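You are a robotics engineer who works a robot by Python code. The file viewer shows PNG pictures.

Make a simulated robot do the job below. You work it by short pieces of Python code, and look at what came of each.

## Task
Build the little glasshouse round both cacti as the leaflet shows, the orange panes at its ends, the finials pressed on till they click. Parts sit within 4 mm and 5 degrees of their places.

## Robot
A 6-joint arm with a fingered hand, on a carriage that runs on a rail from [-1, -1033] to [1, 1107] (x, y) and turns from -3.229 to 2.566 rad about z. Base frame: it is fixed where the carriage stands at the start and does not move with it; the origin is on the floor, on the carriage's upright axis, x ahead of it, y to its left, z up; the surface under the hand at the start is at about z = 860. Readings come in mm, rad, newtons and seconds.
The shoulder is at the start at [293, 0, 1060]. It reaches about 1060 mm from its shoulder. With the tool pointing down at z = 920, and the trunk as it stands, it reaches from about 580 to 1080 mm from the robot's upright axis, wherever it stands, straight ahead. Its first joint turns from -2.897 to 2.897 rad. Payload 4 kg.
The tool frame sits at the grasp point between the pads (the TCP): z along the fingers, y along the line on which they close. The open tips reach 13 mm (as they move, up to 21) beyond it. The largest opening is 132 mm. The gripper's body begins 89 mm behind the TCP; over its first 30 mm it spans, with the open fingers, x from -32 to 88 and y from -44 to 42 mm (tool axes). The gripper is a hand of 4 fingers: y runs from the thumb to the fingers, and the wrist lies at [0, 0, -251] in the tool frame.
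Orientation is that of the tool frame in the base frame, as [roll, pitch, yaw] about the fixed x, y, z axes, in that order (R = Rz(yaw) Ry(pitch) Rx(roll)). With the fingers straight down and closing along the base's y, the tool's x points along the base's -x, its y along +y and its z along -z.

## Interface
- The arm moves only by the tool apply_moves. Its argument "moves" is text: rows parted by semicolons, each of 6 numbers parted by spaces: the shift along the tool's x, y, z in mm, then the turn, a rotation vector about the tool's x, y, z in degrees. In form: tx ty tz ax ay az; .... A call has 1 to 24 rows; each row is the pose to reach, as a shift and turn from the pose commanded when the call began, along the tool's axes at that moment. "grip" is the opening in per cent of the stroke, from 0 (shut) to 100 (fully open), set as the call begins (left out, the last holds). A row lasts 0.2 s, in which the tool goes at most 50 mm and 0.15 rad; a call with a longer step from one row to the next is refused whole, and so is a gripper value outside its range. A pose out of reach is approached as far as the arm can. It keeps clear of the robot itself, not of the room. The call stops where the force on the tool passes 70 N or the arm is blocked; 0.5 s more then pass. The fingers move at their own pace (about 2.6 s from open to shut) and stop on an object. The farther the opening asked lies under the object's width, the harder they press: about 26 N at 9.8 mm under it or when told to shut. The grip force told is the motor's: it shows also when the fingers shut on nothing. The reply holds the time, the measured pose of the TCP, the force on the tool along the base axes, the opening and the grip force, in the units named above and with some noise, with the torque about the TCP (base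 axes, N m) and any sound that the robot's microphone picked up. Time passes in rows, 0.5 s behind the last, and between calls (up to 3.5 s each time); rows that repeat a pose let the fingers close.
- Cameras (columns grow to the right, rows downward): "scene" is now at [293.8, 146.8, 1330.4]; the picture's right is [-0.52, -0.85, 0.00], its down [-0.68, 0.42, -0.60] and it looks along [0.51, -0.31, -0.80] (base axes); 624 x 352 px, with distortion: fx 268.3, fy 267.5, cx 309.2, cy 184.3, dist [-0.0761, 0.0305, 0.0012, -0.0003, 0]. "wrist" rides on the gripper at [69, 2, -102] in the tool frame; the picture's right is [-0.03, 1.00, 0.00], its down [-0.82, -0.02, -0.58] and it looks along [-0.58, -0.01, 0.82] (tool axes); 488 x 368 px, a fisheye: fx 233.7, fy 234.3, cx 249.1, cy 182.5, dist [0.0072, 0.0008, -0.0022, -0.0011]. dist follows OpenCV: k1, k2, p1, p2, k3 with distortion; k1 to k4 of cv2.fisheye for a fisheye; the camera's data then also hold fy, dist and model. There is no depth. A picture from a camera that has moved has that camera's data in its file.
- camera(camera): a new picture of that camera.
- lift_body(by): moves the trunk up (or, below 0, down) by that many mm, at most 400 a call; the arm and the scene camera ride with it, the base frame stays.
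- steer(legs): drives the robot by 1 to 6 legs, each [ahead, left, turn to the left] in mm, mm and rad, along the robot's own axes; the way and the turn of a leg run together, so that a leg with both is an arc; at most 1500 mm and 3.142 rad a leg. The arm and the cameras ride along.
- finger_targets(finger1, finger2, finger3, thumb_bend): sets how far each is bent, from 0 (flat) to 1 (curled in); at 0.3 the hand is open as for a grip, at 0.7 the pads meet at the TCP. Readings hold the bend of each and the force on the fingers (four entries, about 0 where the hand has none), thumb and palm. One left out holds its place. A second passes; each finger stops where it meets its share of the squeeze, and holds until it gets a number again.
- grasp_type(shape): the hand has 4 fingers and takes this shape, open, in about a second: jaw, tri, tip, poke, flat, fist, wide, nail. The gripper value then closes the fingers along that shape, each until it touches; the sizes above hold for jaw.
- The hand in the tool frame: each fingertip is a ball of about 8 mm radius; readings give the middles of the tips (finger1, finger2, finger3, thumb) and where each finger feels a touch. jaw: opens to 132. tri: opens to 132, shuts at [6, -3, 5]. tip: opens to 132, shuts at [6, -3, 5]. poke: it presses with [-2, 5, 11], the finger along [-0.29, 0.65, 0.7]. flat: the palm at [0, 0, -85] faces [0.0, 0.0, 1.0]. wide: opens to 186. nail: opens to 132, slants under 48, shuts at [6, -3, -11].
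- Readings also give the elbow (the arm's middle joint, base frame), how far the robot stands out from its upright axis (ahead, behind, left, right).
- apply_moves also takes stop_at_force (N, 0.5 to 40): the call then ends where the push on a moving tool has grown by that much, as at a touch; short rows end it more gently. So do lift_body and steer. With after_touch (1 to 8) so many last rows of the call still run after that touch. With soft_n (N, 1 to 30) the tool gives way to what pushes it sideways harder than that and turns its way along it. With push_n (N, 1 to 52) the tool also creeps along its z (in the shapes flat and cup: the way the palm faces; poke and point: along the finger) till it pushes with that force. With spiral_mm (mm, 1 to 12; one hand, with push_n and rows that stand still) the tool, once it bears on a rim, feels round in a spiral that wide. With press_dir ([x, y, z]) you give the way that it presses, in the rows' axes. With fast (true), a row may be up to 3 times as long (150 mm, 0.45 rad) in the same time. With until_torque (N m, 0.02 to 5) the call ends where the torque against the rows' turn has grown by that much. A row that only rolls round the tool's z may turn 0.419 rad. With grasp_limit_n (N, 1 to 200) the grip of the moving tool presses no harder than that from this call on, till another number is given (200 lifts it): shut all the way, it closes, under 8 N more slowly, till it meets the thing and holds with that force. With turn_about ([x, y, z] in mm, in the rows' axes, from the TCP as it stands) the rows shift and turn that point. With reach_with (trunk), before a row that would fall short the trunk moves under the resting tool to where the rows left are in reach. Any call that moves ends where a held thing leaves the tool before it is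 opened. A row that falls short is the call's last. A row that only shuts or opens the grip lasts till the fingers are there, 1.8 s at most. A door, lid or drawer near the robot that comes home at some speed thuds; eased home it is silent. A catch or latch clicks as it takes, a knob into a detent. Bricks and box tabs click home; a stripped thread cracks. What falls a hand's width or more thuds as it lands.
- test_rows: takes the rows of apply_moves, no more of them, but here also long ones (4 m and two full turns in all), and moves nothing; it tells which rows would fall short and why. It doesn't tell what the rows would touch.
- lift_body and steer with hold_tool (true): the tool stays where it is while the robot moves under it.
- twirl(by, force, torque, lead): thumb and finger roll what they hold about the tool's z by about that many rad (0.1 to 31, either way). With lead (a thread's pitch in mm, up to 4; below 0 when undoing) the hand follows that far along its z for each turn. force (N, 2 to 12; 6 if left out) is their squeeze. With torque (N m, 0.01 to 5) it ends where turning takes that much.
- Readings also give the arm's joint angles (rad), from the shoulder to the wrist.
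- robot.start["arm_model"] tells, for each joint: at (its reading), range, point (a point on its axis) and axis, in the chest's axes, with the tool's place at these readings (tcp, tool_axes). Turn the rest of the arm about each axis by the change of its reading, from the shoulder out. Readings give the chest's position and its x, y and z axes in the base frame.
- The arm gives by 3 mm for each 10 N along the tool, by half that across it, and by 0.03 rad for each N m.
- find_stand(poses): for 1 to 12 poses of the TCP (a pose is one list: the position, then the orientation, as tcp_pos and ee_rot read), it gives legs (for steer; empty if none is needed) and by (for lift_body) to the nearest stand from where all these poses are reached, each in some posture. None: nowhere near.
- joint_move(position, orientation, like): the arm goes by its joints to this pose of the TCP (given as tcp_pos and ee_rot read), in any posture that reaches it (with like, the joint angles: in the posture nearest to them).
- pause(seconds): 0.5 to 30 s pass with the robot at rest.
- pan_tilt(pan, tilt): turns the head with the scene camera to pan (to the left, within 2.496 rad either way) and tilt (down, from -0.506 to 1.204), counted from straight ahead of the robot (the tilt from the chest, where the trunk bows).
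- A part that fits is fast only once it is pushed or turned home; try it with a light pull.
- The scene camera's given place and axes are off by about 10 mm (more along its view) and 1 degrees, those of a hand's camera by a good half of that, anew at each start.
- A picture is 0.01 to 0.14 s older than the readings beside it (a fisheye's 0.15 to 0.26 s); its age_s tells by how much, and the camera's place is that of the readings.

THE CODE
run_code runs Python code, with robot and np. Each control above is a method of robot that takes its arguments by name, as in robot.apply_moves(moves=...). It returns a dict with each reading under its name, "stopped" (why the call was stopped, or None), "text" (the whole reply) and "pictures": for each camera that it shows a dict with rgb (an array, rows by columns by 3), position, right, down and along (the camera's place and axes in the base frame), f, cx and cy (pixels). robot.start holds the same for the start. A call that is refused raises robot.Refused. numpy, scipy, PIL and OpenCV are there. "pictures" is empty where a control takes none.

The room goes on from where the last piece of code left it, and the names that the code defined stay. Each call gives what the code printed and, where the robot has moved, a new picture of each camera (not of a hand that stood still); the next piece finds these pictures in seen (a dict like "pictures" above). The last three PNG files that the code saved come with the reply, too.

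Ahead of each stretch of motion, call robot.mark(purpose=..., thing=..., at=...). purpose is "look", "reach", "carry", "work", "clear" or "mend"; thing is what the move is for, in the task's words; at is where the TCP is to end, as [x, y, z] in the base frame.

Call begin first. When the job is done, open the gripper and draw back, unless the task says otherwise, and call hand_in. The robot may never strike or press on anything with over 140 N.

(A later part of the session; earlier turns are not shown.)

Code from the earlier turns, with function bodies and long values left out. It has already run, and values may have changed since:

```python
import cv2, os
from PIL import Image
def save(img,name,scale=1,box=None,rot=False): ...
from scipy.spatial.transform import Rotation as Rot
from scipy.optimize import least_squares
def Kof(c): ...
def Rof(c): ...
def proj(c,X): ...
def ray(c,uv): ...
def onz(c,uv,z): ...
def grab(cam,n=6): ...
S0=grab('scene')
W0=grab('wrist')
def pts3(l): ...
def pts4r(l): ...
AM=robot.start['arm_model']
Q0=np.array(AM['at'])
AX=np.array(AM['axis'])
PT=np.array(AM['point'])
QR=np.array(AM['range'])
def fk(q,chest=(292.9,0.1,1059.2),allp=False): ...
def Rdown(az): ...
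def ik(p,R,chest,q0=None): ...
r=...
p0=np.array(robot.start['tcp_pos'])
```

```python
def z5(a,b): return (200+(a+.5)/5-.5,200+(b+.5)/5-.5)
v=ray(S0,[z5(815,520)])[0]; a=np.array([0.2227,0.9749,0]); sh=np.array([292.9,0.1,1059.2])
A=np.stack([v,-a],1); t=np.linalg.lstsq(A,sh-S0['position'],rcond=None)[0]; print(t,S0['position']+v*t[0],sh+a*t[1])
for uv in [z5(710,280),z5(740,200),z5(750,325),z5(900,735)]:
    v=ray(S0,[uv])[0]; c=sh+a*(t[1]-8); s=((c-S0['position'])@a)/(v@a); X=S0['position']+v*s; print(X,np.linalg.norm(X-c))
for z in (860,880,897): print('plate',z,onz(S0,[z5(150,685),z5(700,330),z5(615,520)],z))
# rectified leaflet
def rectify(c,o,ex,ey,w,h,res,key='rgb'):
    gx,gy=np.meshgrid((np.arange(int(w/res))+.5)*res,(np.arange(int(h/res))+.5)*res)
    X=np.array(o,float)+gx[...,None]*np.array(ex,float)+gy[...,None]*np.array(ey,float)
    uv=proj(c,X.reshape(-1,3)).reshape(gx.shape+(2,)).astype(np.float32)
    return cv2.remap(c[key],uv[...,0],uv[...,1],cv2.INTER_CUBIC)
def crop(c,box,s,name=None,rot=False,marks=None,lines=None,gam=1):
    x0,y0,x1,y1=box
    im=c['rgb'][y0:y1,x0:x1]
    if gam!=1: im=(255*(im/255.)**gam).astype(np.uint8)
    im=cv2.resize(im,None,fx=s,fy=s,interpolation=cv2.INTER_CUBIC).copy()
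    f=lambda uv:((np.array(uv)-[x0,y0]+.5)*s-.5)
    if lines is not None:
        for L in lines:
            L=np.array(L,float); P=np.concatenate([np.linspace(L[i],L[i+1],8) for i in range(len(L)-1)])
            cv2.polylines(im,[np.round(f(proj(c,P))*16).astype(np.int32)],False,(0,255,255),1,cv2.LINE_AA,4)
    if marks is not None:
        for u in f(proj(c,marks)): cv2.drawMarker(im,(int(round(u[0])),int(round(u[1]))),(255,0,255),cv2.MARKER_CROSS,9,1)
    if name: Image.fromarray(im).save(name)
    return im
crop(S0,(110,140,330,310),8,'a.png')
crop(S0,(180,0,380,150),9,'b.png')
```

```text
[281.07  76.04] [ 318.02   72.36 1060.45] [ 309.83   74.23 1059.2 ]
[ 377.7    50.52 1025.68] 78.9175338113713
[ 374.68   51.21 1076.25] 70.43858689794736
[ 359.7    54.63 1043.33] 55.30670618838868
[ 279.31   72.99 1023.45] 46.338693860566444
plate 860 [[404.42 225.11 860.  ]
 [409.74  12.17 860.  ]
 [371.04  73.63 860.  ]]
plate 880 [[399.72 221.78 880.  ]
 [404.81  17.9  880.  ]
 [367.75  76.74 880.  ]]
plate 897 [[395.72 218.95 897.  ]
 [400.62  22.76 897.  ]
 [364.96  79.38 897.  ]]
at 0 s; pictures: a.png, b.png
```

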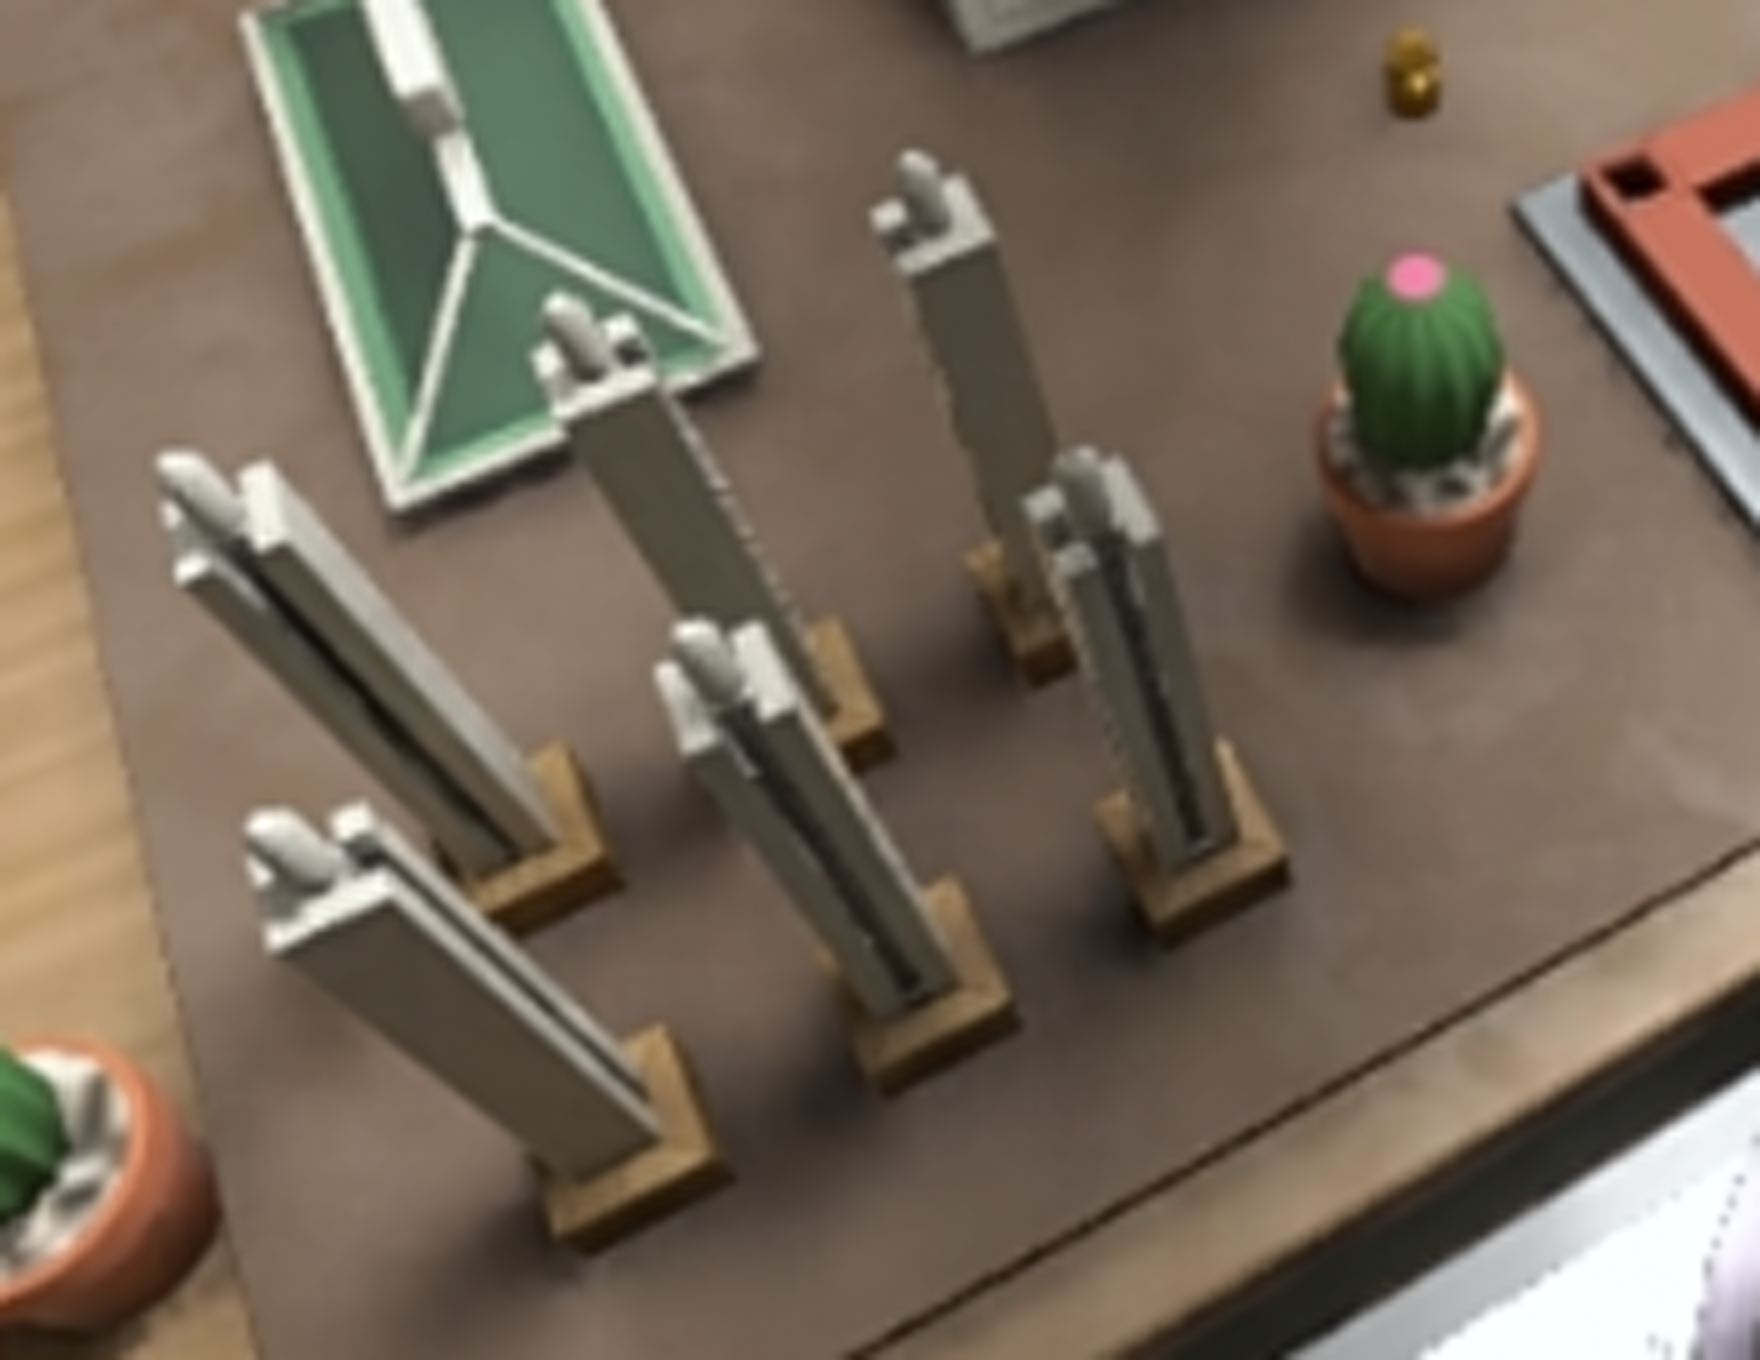

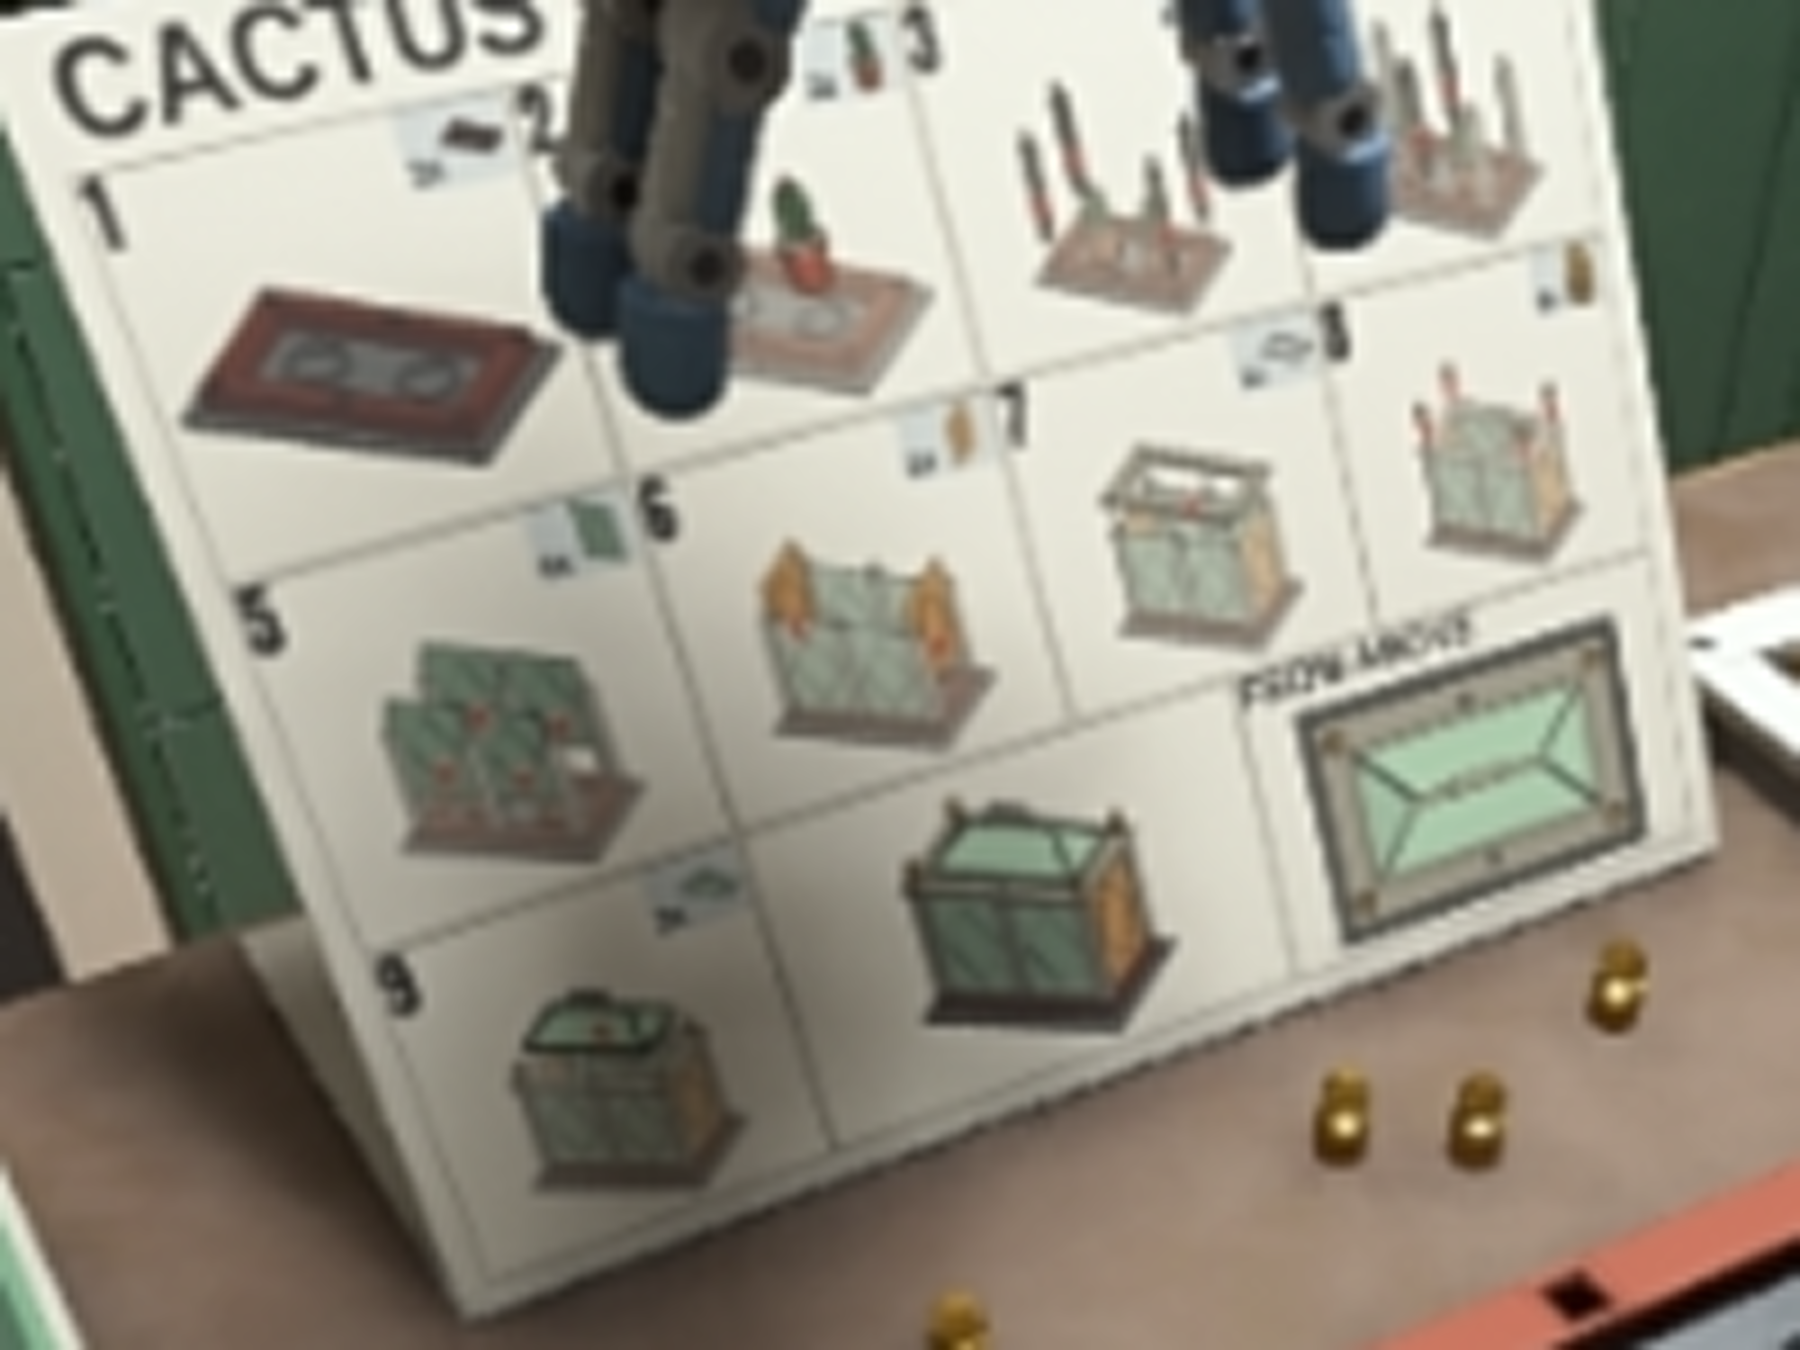

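```python
LAST=dict(robot.start); VIEWS={}
def pose(r=None):
    r=r or LAST
    return np.array(r['tcp_pos'],float),Rot.from_euler('xyz',r['ee_rot']).as_matrix()
def azof(R): return np.degrees(np.arctan2(R[1,0],R[0,0]))%360
def rep(r,full=False):
    p,R=pose(r)
    print('t',r['time_s'],'tcp',p,'az %.2f'%azof(R),'zax',np.round(R[:,2],4).tolist(),'F',r['ft_force'],'T',r['wrist_torque'],'gap',r['finger_gap'],'gf',r['finger_force'],'stop',r['stopped'])
    known=('time_s','tcp_pos','ee_rot','ft_force','wrist_torque','finger_gap','finger_force','shape','bend','finger forces','fingertips','joint angles','elbow','trunk travel','robot x','stands out','chest','head pan')
    for l in r['text'].split('\n'):
        if full or not l.startswith(known): print('   ',l)
def do(fn,quiet=False,**k):
    global LAST
    r=fn(**k)
    if 'tcp_pos' in r: LAST=r
    if not quiet: rep(r)
    return r
def rows_from(poses,p0=None,R0=None):
    if p0 is None: p0,R0=pose()
    out=[]
    for p,R in poses:
        d=R0.T@(np.array(p)-p0); a=np.degrees(Rot.from_matrix(R0.T@R).as_rotvec())
        out.append(' '.join('%.2f'%v for v in np.r_[d,a]))
    return '; '.join(out)
def plan(wps,R1=None,step=40,astep=0.13,rnd=25,rspan=(0,1),daz=None,hold=0,nmin=2):
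    p0,R0=pose(); P=[p0]+[np.array(w,float) for w in wps]
    pts=[P[0]]
    for i in range(1,len(P)-1):
        a=P[i-1]-P[i]; b=P[i+1]-P[i]; la=np.linalg.norm(a); lb=np.linalg.norm(b)
        rr=rnd[i-1] if hasattr(rnd,'__len__') else rnd
        A=P[i]+a/la*min(rr,la/2); B=P[i]+b/lb*min(rr,lb/2)
        for t in np.linspace(0,1,12): pts.append((1-t)**2*A+2*t*(1-t)*P[i]+t*t*B)
    pts.append(P[-1]); pts=np.array(pts)
    s=np.r_[0,np.cumsum(np.linalg.norm(np.diff(pts,axis=0),axis=1)+1e-9)]; L=s[-1]
    R1=R0 if R1 is None else R1
    if daz is None:
        rv=Rot.from_matrix(R1@R0.T).as_rotvec(); Rf=lambda u:Rot.from_rotvec(rv*u).as_matrix()@R0; ang=np.linalg.norm(rv)
    else:
        Z=lambda a:Rot.from_rotvec([0,0,np.radians(a)]).as_matrix()
        rv=Rot.from_matrix(R1@(Z(daz)@R0).T).as_rotvec(); Rf=lambda u:Rot.from_rotvec(rv*u).as_matrix()@Z(daz*u)@R0; ang=abs(np.radians(daz))+np.linalg.norm(rv)
    sf=np.linspace(0,1,400); uf=np.clip((sf-rspan[0])/(rspan[1]-rspan[0]),0,1)
    cost=np.r_[0,np.cumsum(np.maximum(np.diff(sf)*L/step,np.diff(uf)*ang/astep)+1e-9)]; C=cost[-1]
    n=max(nmin,int(np.ceil(C+1.0))); w=np.ones(n)
    if n>2: w[0]=.6; w[-1]=.4
    cc=np.cumsum(w)/w.sum()*C; out=[]
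    for c in cc:
        f=np.interp(c,cost,sf); u=np.interp(c,cost,uf)
        out.append((np.array([np.interp(f*L,s,pts[:,k]) for k in range(3)]),Rf(u)))
    return out+[out[-1]]*hold
def run(poses,quiet=False,**k):
    while len(poses)>24:
        m=min(20,len(poses)-4)
        r=do(robot.apply_moves,quiet=True,moves=rows_from(poses[:m]),**k); poses=poses[m:]
        if r['stopped']: rep(r); return r
    return do(robot.apply_moves,quiet=quiet,moves=rows_from(poses),**k)
def go(wps,R1=None,step=40,astep=0.13,rnd=25,rspan=(0,1),daz=None,hold=0,nmin=2,**k):
    return run(plan(wps,R1,step,astep,rnd,rspan,daz,hold,nmin),**k)
def snap(name,cams=('wrist','scene'),n=6):
    for cam in cams:
        c=grab(cam,n); c['read']={k:v for k,v in LAST.items() if k!='pictures'}; VIEWS[cam[0]+name]=c
VIEWS['s0']=S0; VIEWS['w0']=W0
for k in ('s0','w0'): VIEWS[k]['read']={k:v for k,v in robot.start.items() if k!='pictures'}
robot.mark(purpose='reach',thing='near cactus',at=[575,-95,1140])
r=go([(575,-95,1140)],Rdown(180))
print(r['text'])
snap('1')
crop(VIEWS['w1'],(0,0,488,368),4,'a.png')
crop(VIEWS['s1'],(0,0,624,352),3,'b.png')
```

```text
t 1.6 tcp [ 574.6  -95.9 1141.6] az 180.03 zax [0.003, 0.0006, -1.0] F [0.6, 0.3, 0.4] T [0.02, 0.0, -0.04] gap 131.7 gf 0.0 stop None
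    joints allow a turn about the tool's z of: [4.887, -1.047]
time_s: 1.6
tcp_pos: [574.6, -95.9, 1141.6]
ee_rot: [3.141, 0.003, -3.141]
ft_force: [0.6, 0.3, 0.4]
wrist_torque: [0.02, 0.0, -0.04]
finger_gap: 131.7
finger_force: 0.0
shape: jaw
bend: [0.3, 0.3, 0.3, 0.3]
finger forces: [0.1, 0.0, 0.1, 0.1, 0.0, 0.0]
fingertips: [[17.7, 74.1, 5.4], [-17.6, 74.0, 5.2], [-17.2, -73.7, 5.2], [17.6, -73.9, 5.2]]
joint angles: [0.328, -0.264, 0.0, 2.175, 0.002, 1.229, -1.901]
elbow: [223.8, 22.8, 1478.5]
joints allow a turn about the tool's z of: [4.887, -1.047]
trunk travel left (down, up): [-375.0, 253.0]
robot x, y, heading: [-4.6, -0.2, 0.004]
stands out: [625.0, 300.0, 1337.0, 1263.0]
chest position: [292.8, 0.1, 1059.3]
chest axes: [[1.0, 0.0, 0.0001], [0.0, 1.0, 0.0], [-0.0001, 0.0, 1.0]]
head pan, tilt: [-0.548, 0.929]
at 2 s; pictures: scene, wrist, a.png, b.png
```

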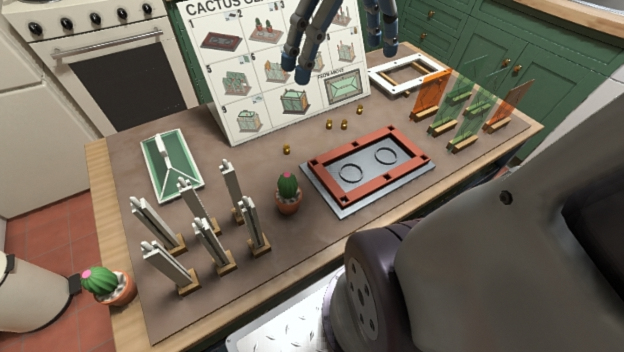

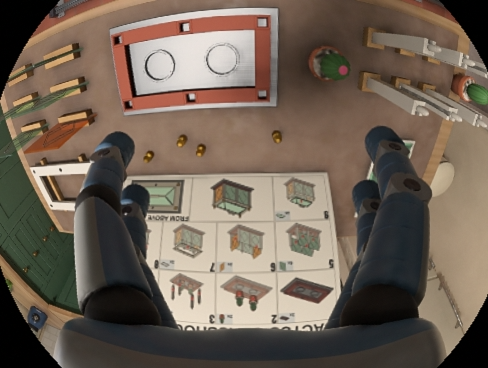

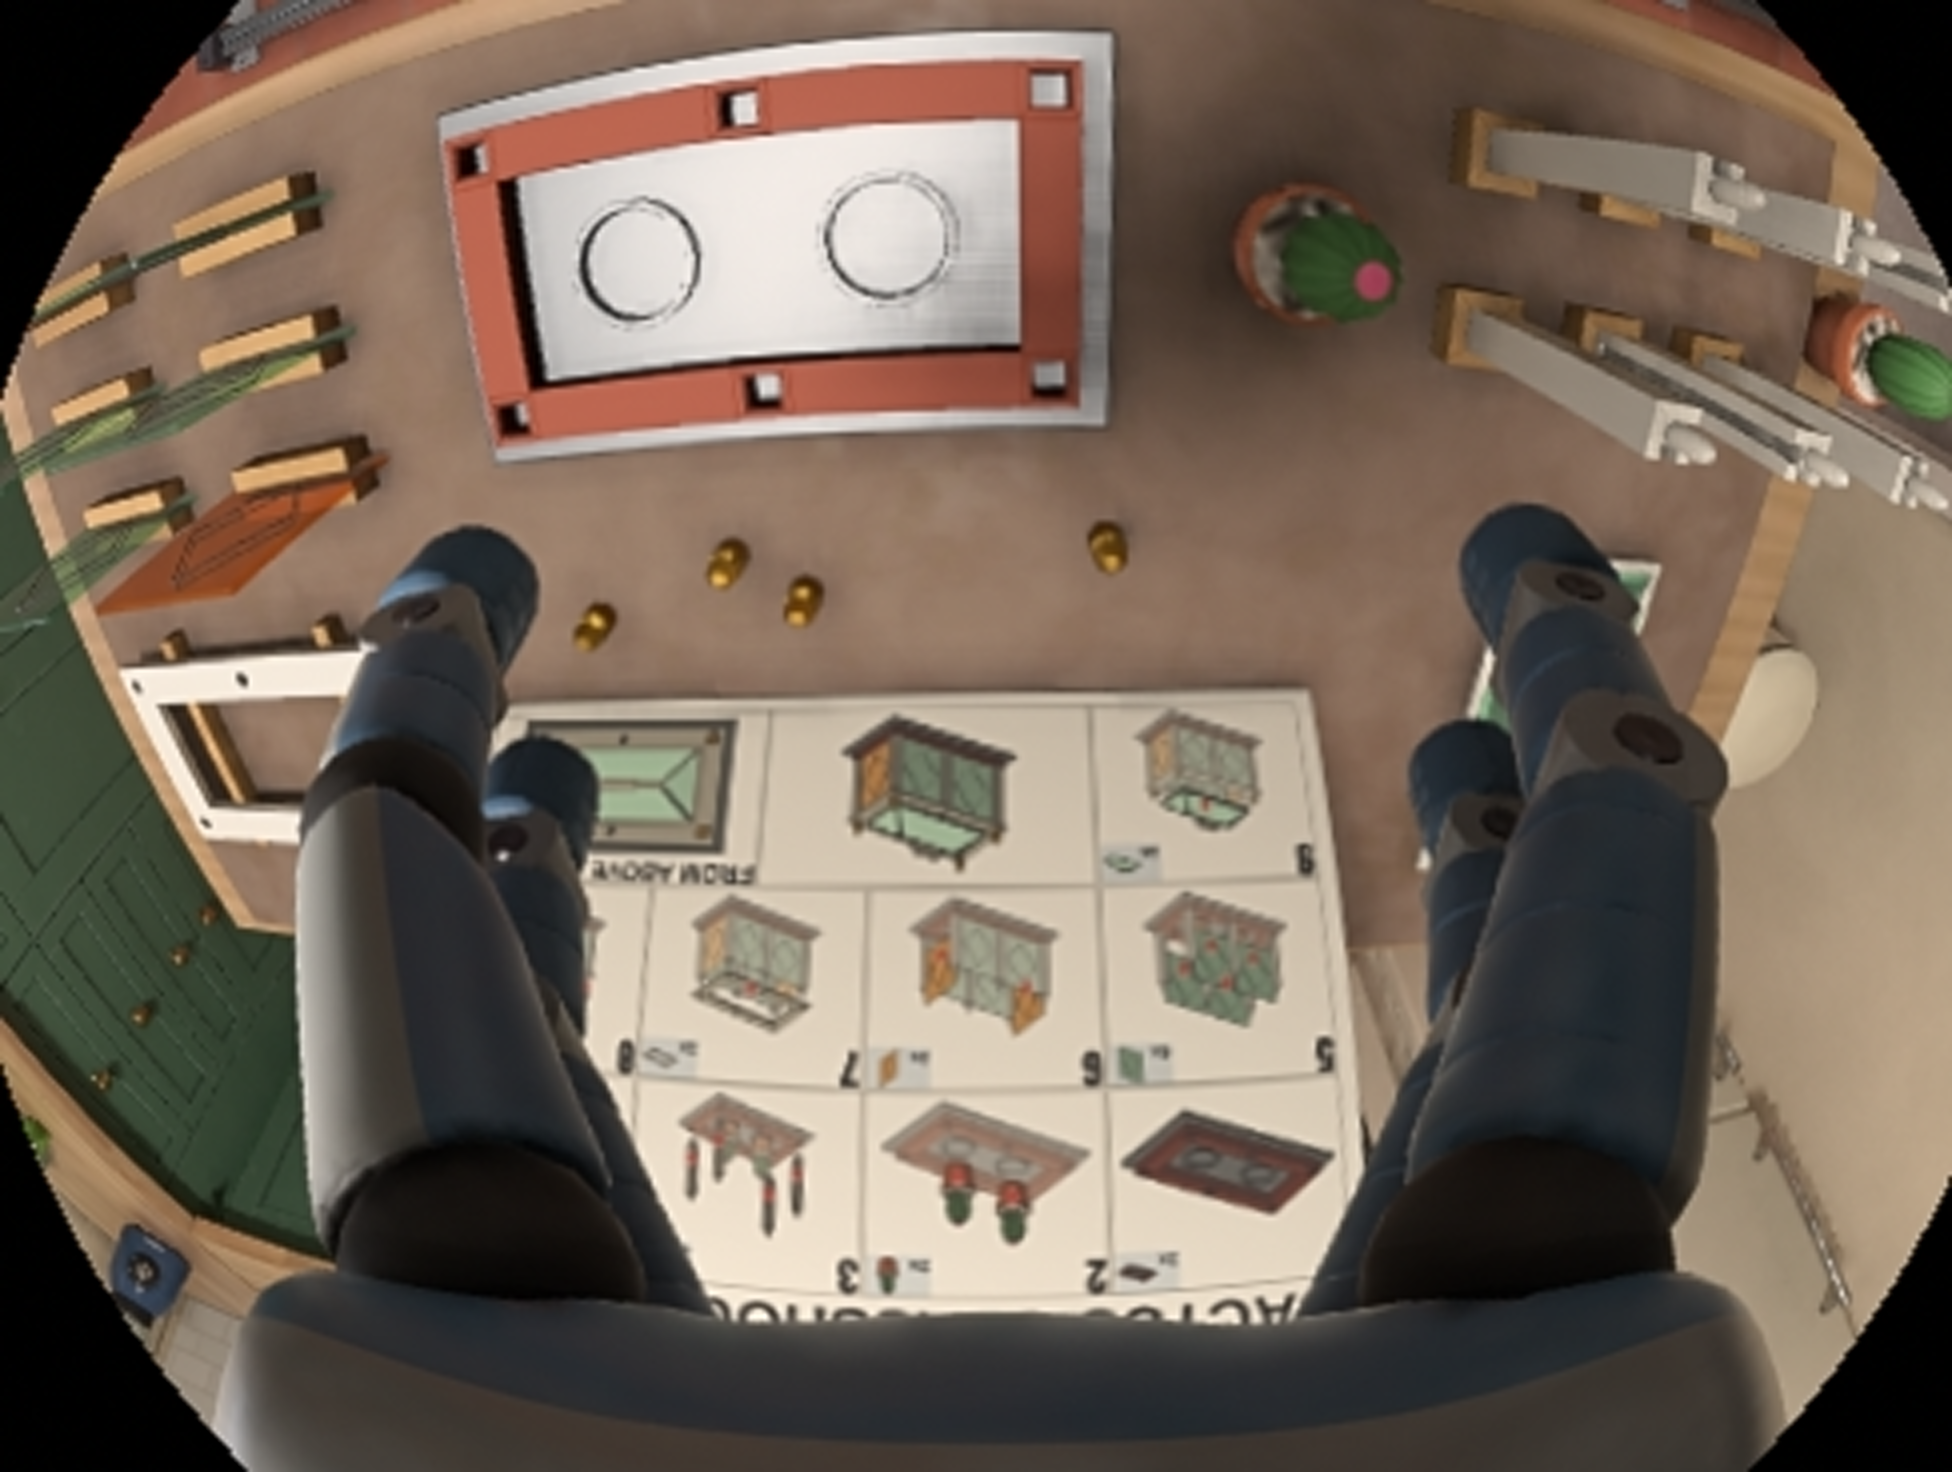

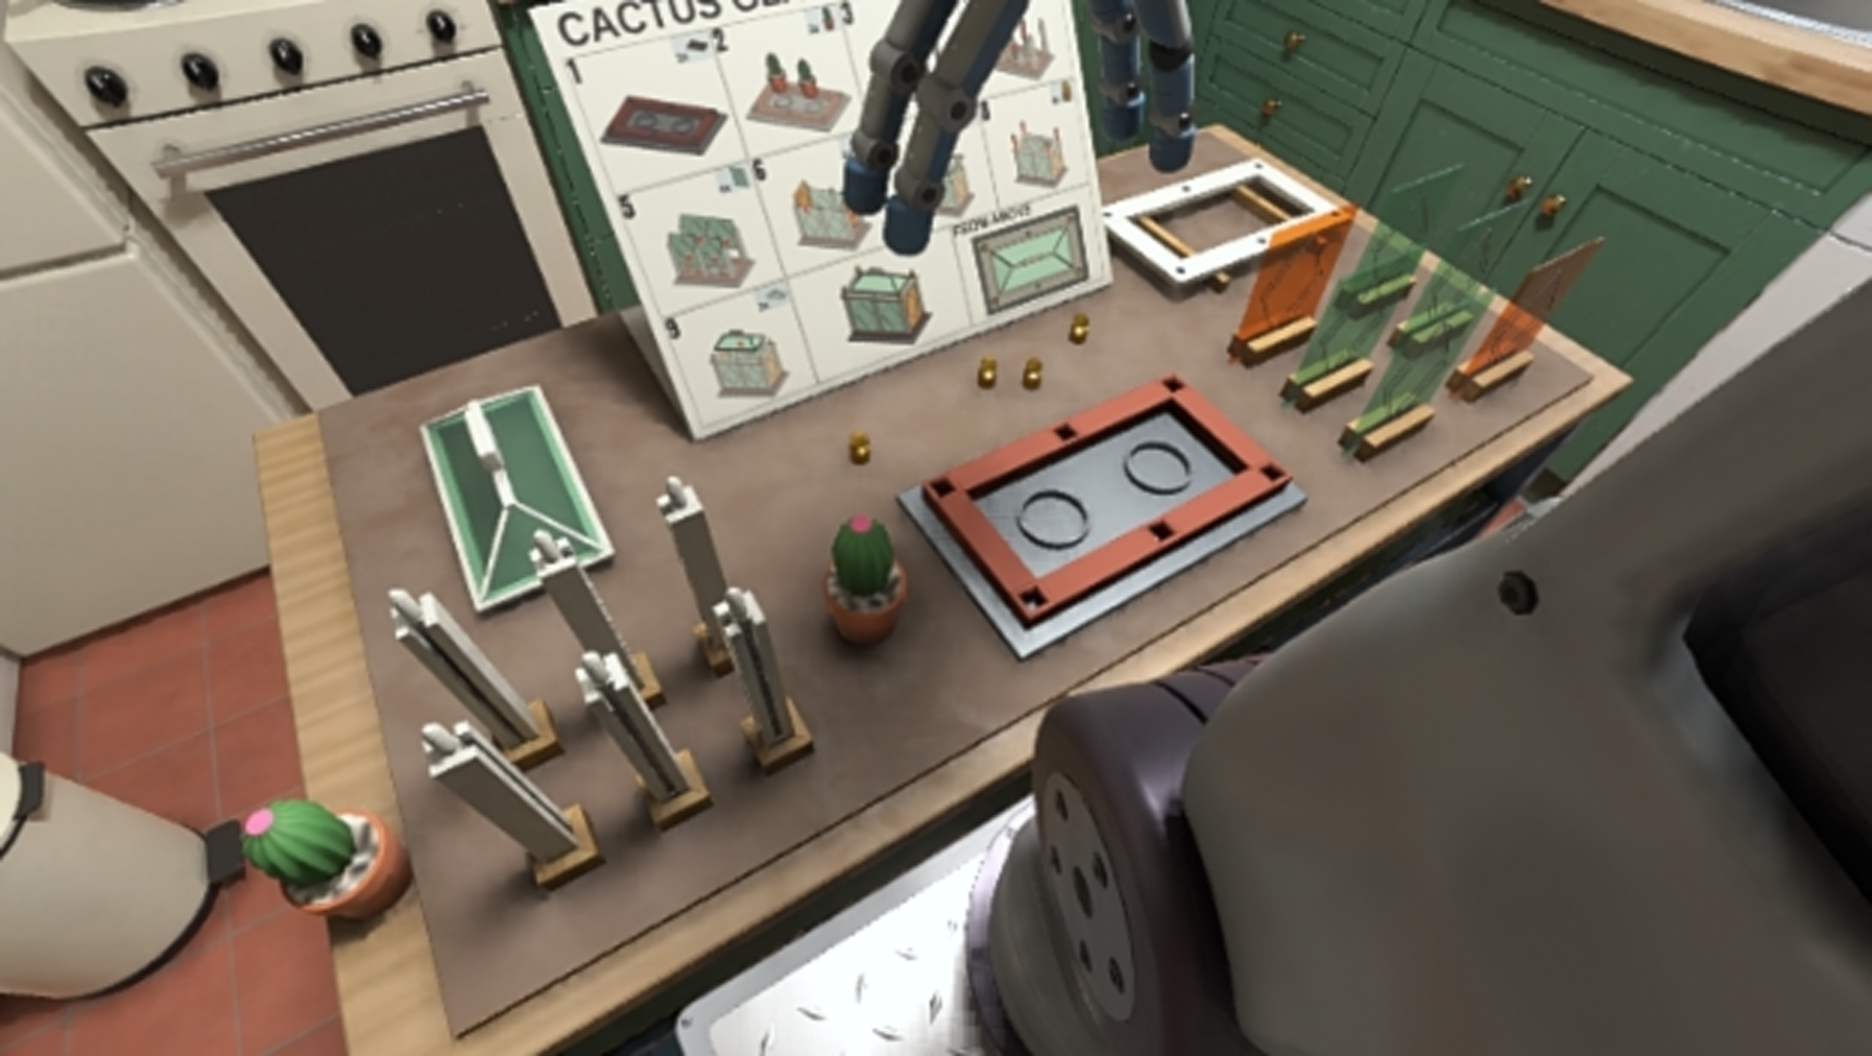

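```python
for i in range(4):
    c=robot.camera(camera='wrist')['pictures']['wrist']; print(c['position'],np.array(c['along'])*1000,np.array(c['right'])*1000,c['rgb'].mean())
robot.mark(purpose='reach',thing='near cactus',at=[550,10,1030])
r=go([(550,10,1180)],Rdown(200),grip=68)
snap('2')
r=do(robot.lift_body,by=-150); print(r['text'])
snap('3')
crop(VIEWS['w2'],(0,0,488,368),3,'a.png')
crop(VIEWS['w3'],(0,0,488,368),4,'b.png')
crop(VIEWS['s3'],(0,0,624,352),3,'c.png')
```

```text
[ 503.9  -94.1 1240.4] [ 581.   -15.1 -813.8] [ 26.3 999.7   0.2] 104.98090215906392
[ 503.9  -94.1 1240.4] [ 581.   -15.1 -813.8] [ 26.3 999.7   0.2] 107.52535675041578
[ 503.9  -94.1 1240.4] [ 581.   -15.1 -813.8] [ 26.3 999.7   0.2] 103.39734794488002
[ 503.9  -94.1 1240.4] [ 581.   -15.1 -813.8] [ 26.3 999.7   0.2] 107.21502286766453
t 2.9 tcp [ 550.1   10.6 1177.8] az 199.74 zax [-0.0026, -0.0016, -1.0] F [-0.6, 0.4, 1.3] T [-0.03, -0.03, 0.03] gap 81.9 gf 0.1 stop None
    joints allow a turn about the tool's z of: [4.887, -1.047]
t 5.4 tcp [ 550.5   10.  1028.3] az 199.69 zax [-0.004, -0.0008, -1.0] F [0.1, -0.3, 0.0] T [0.01, 0.02, 0.01] gap 87.5 gf 0.1 stop None
    the trunk leant on something, up to 7 N
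time_s: 5.4
tcp_pos: [550.5, 10.0, 1028.3]
ee_rot: [3.141, -0.004, -2.798]
ft_force: [0.1, -0.3, 0.0]
wrist_torque: [0.01, 0.02, 0.01]
finger_gap: 87.5
finger_force: 0.1
shape: jaw
bend: [0.43, 0.43, 0.43, 0.44]
finger forces: [0.0, 0.0, 0.0, 0.0, 0.1, 0.1]
fingertips: [[18.1, 53.0, 4.7], [-17.6, 53.6, 5.2], [-17.9, -53.2, 5.4], [17.9, -52.2, 5.7]]
joint angles: [-0.044, -0.442, 0.0, 2.197, 0.0, 1.389, -1.873]
elbow: [174.5, -5.6, 1311.0]
the trunk leant on something, up to 7 N
trunk travel left (down, up): [-225.0, 403.0]
robot x, y, heading: [-4.6, -0.2, 0.004]
stands out: [602.0, 300.0, 1337.0, 1263.0]
chest position: [320.0, 0.1, 909.9]
chest axes: [[1.0, 0.0, 0.0], [0.0, 1.0, 0.0], [0.0, 0.0, 1.0]]
head pan, tilt: [-0.548, 0.929]
at 5 s; pictures: scene, wrist, a.png, b.png, c.png
```

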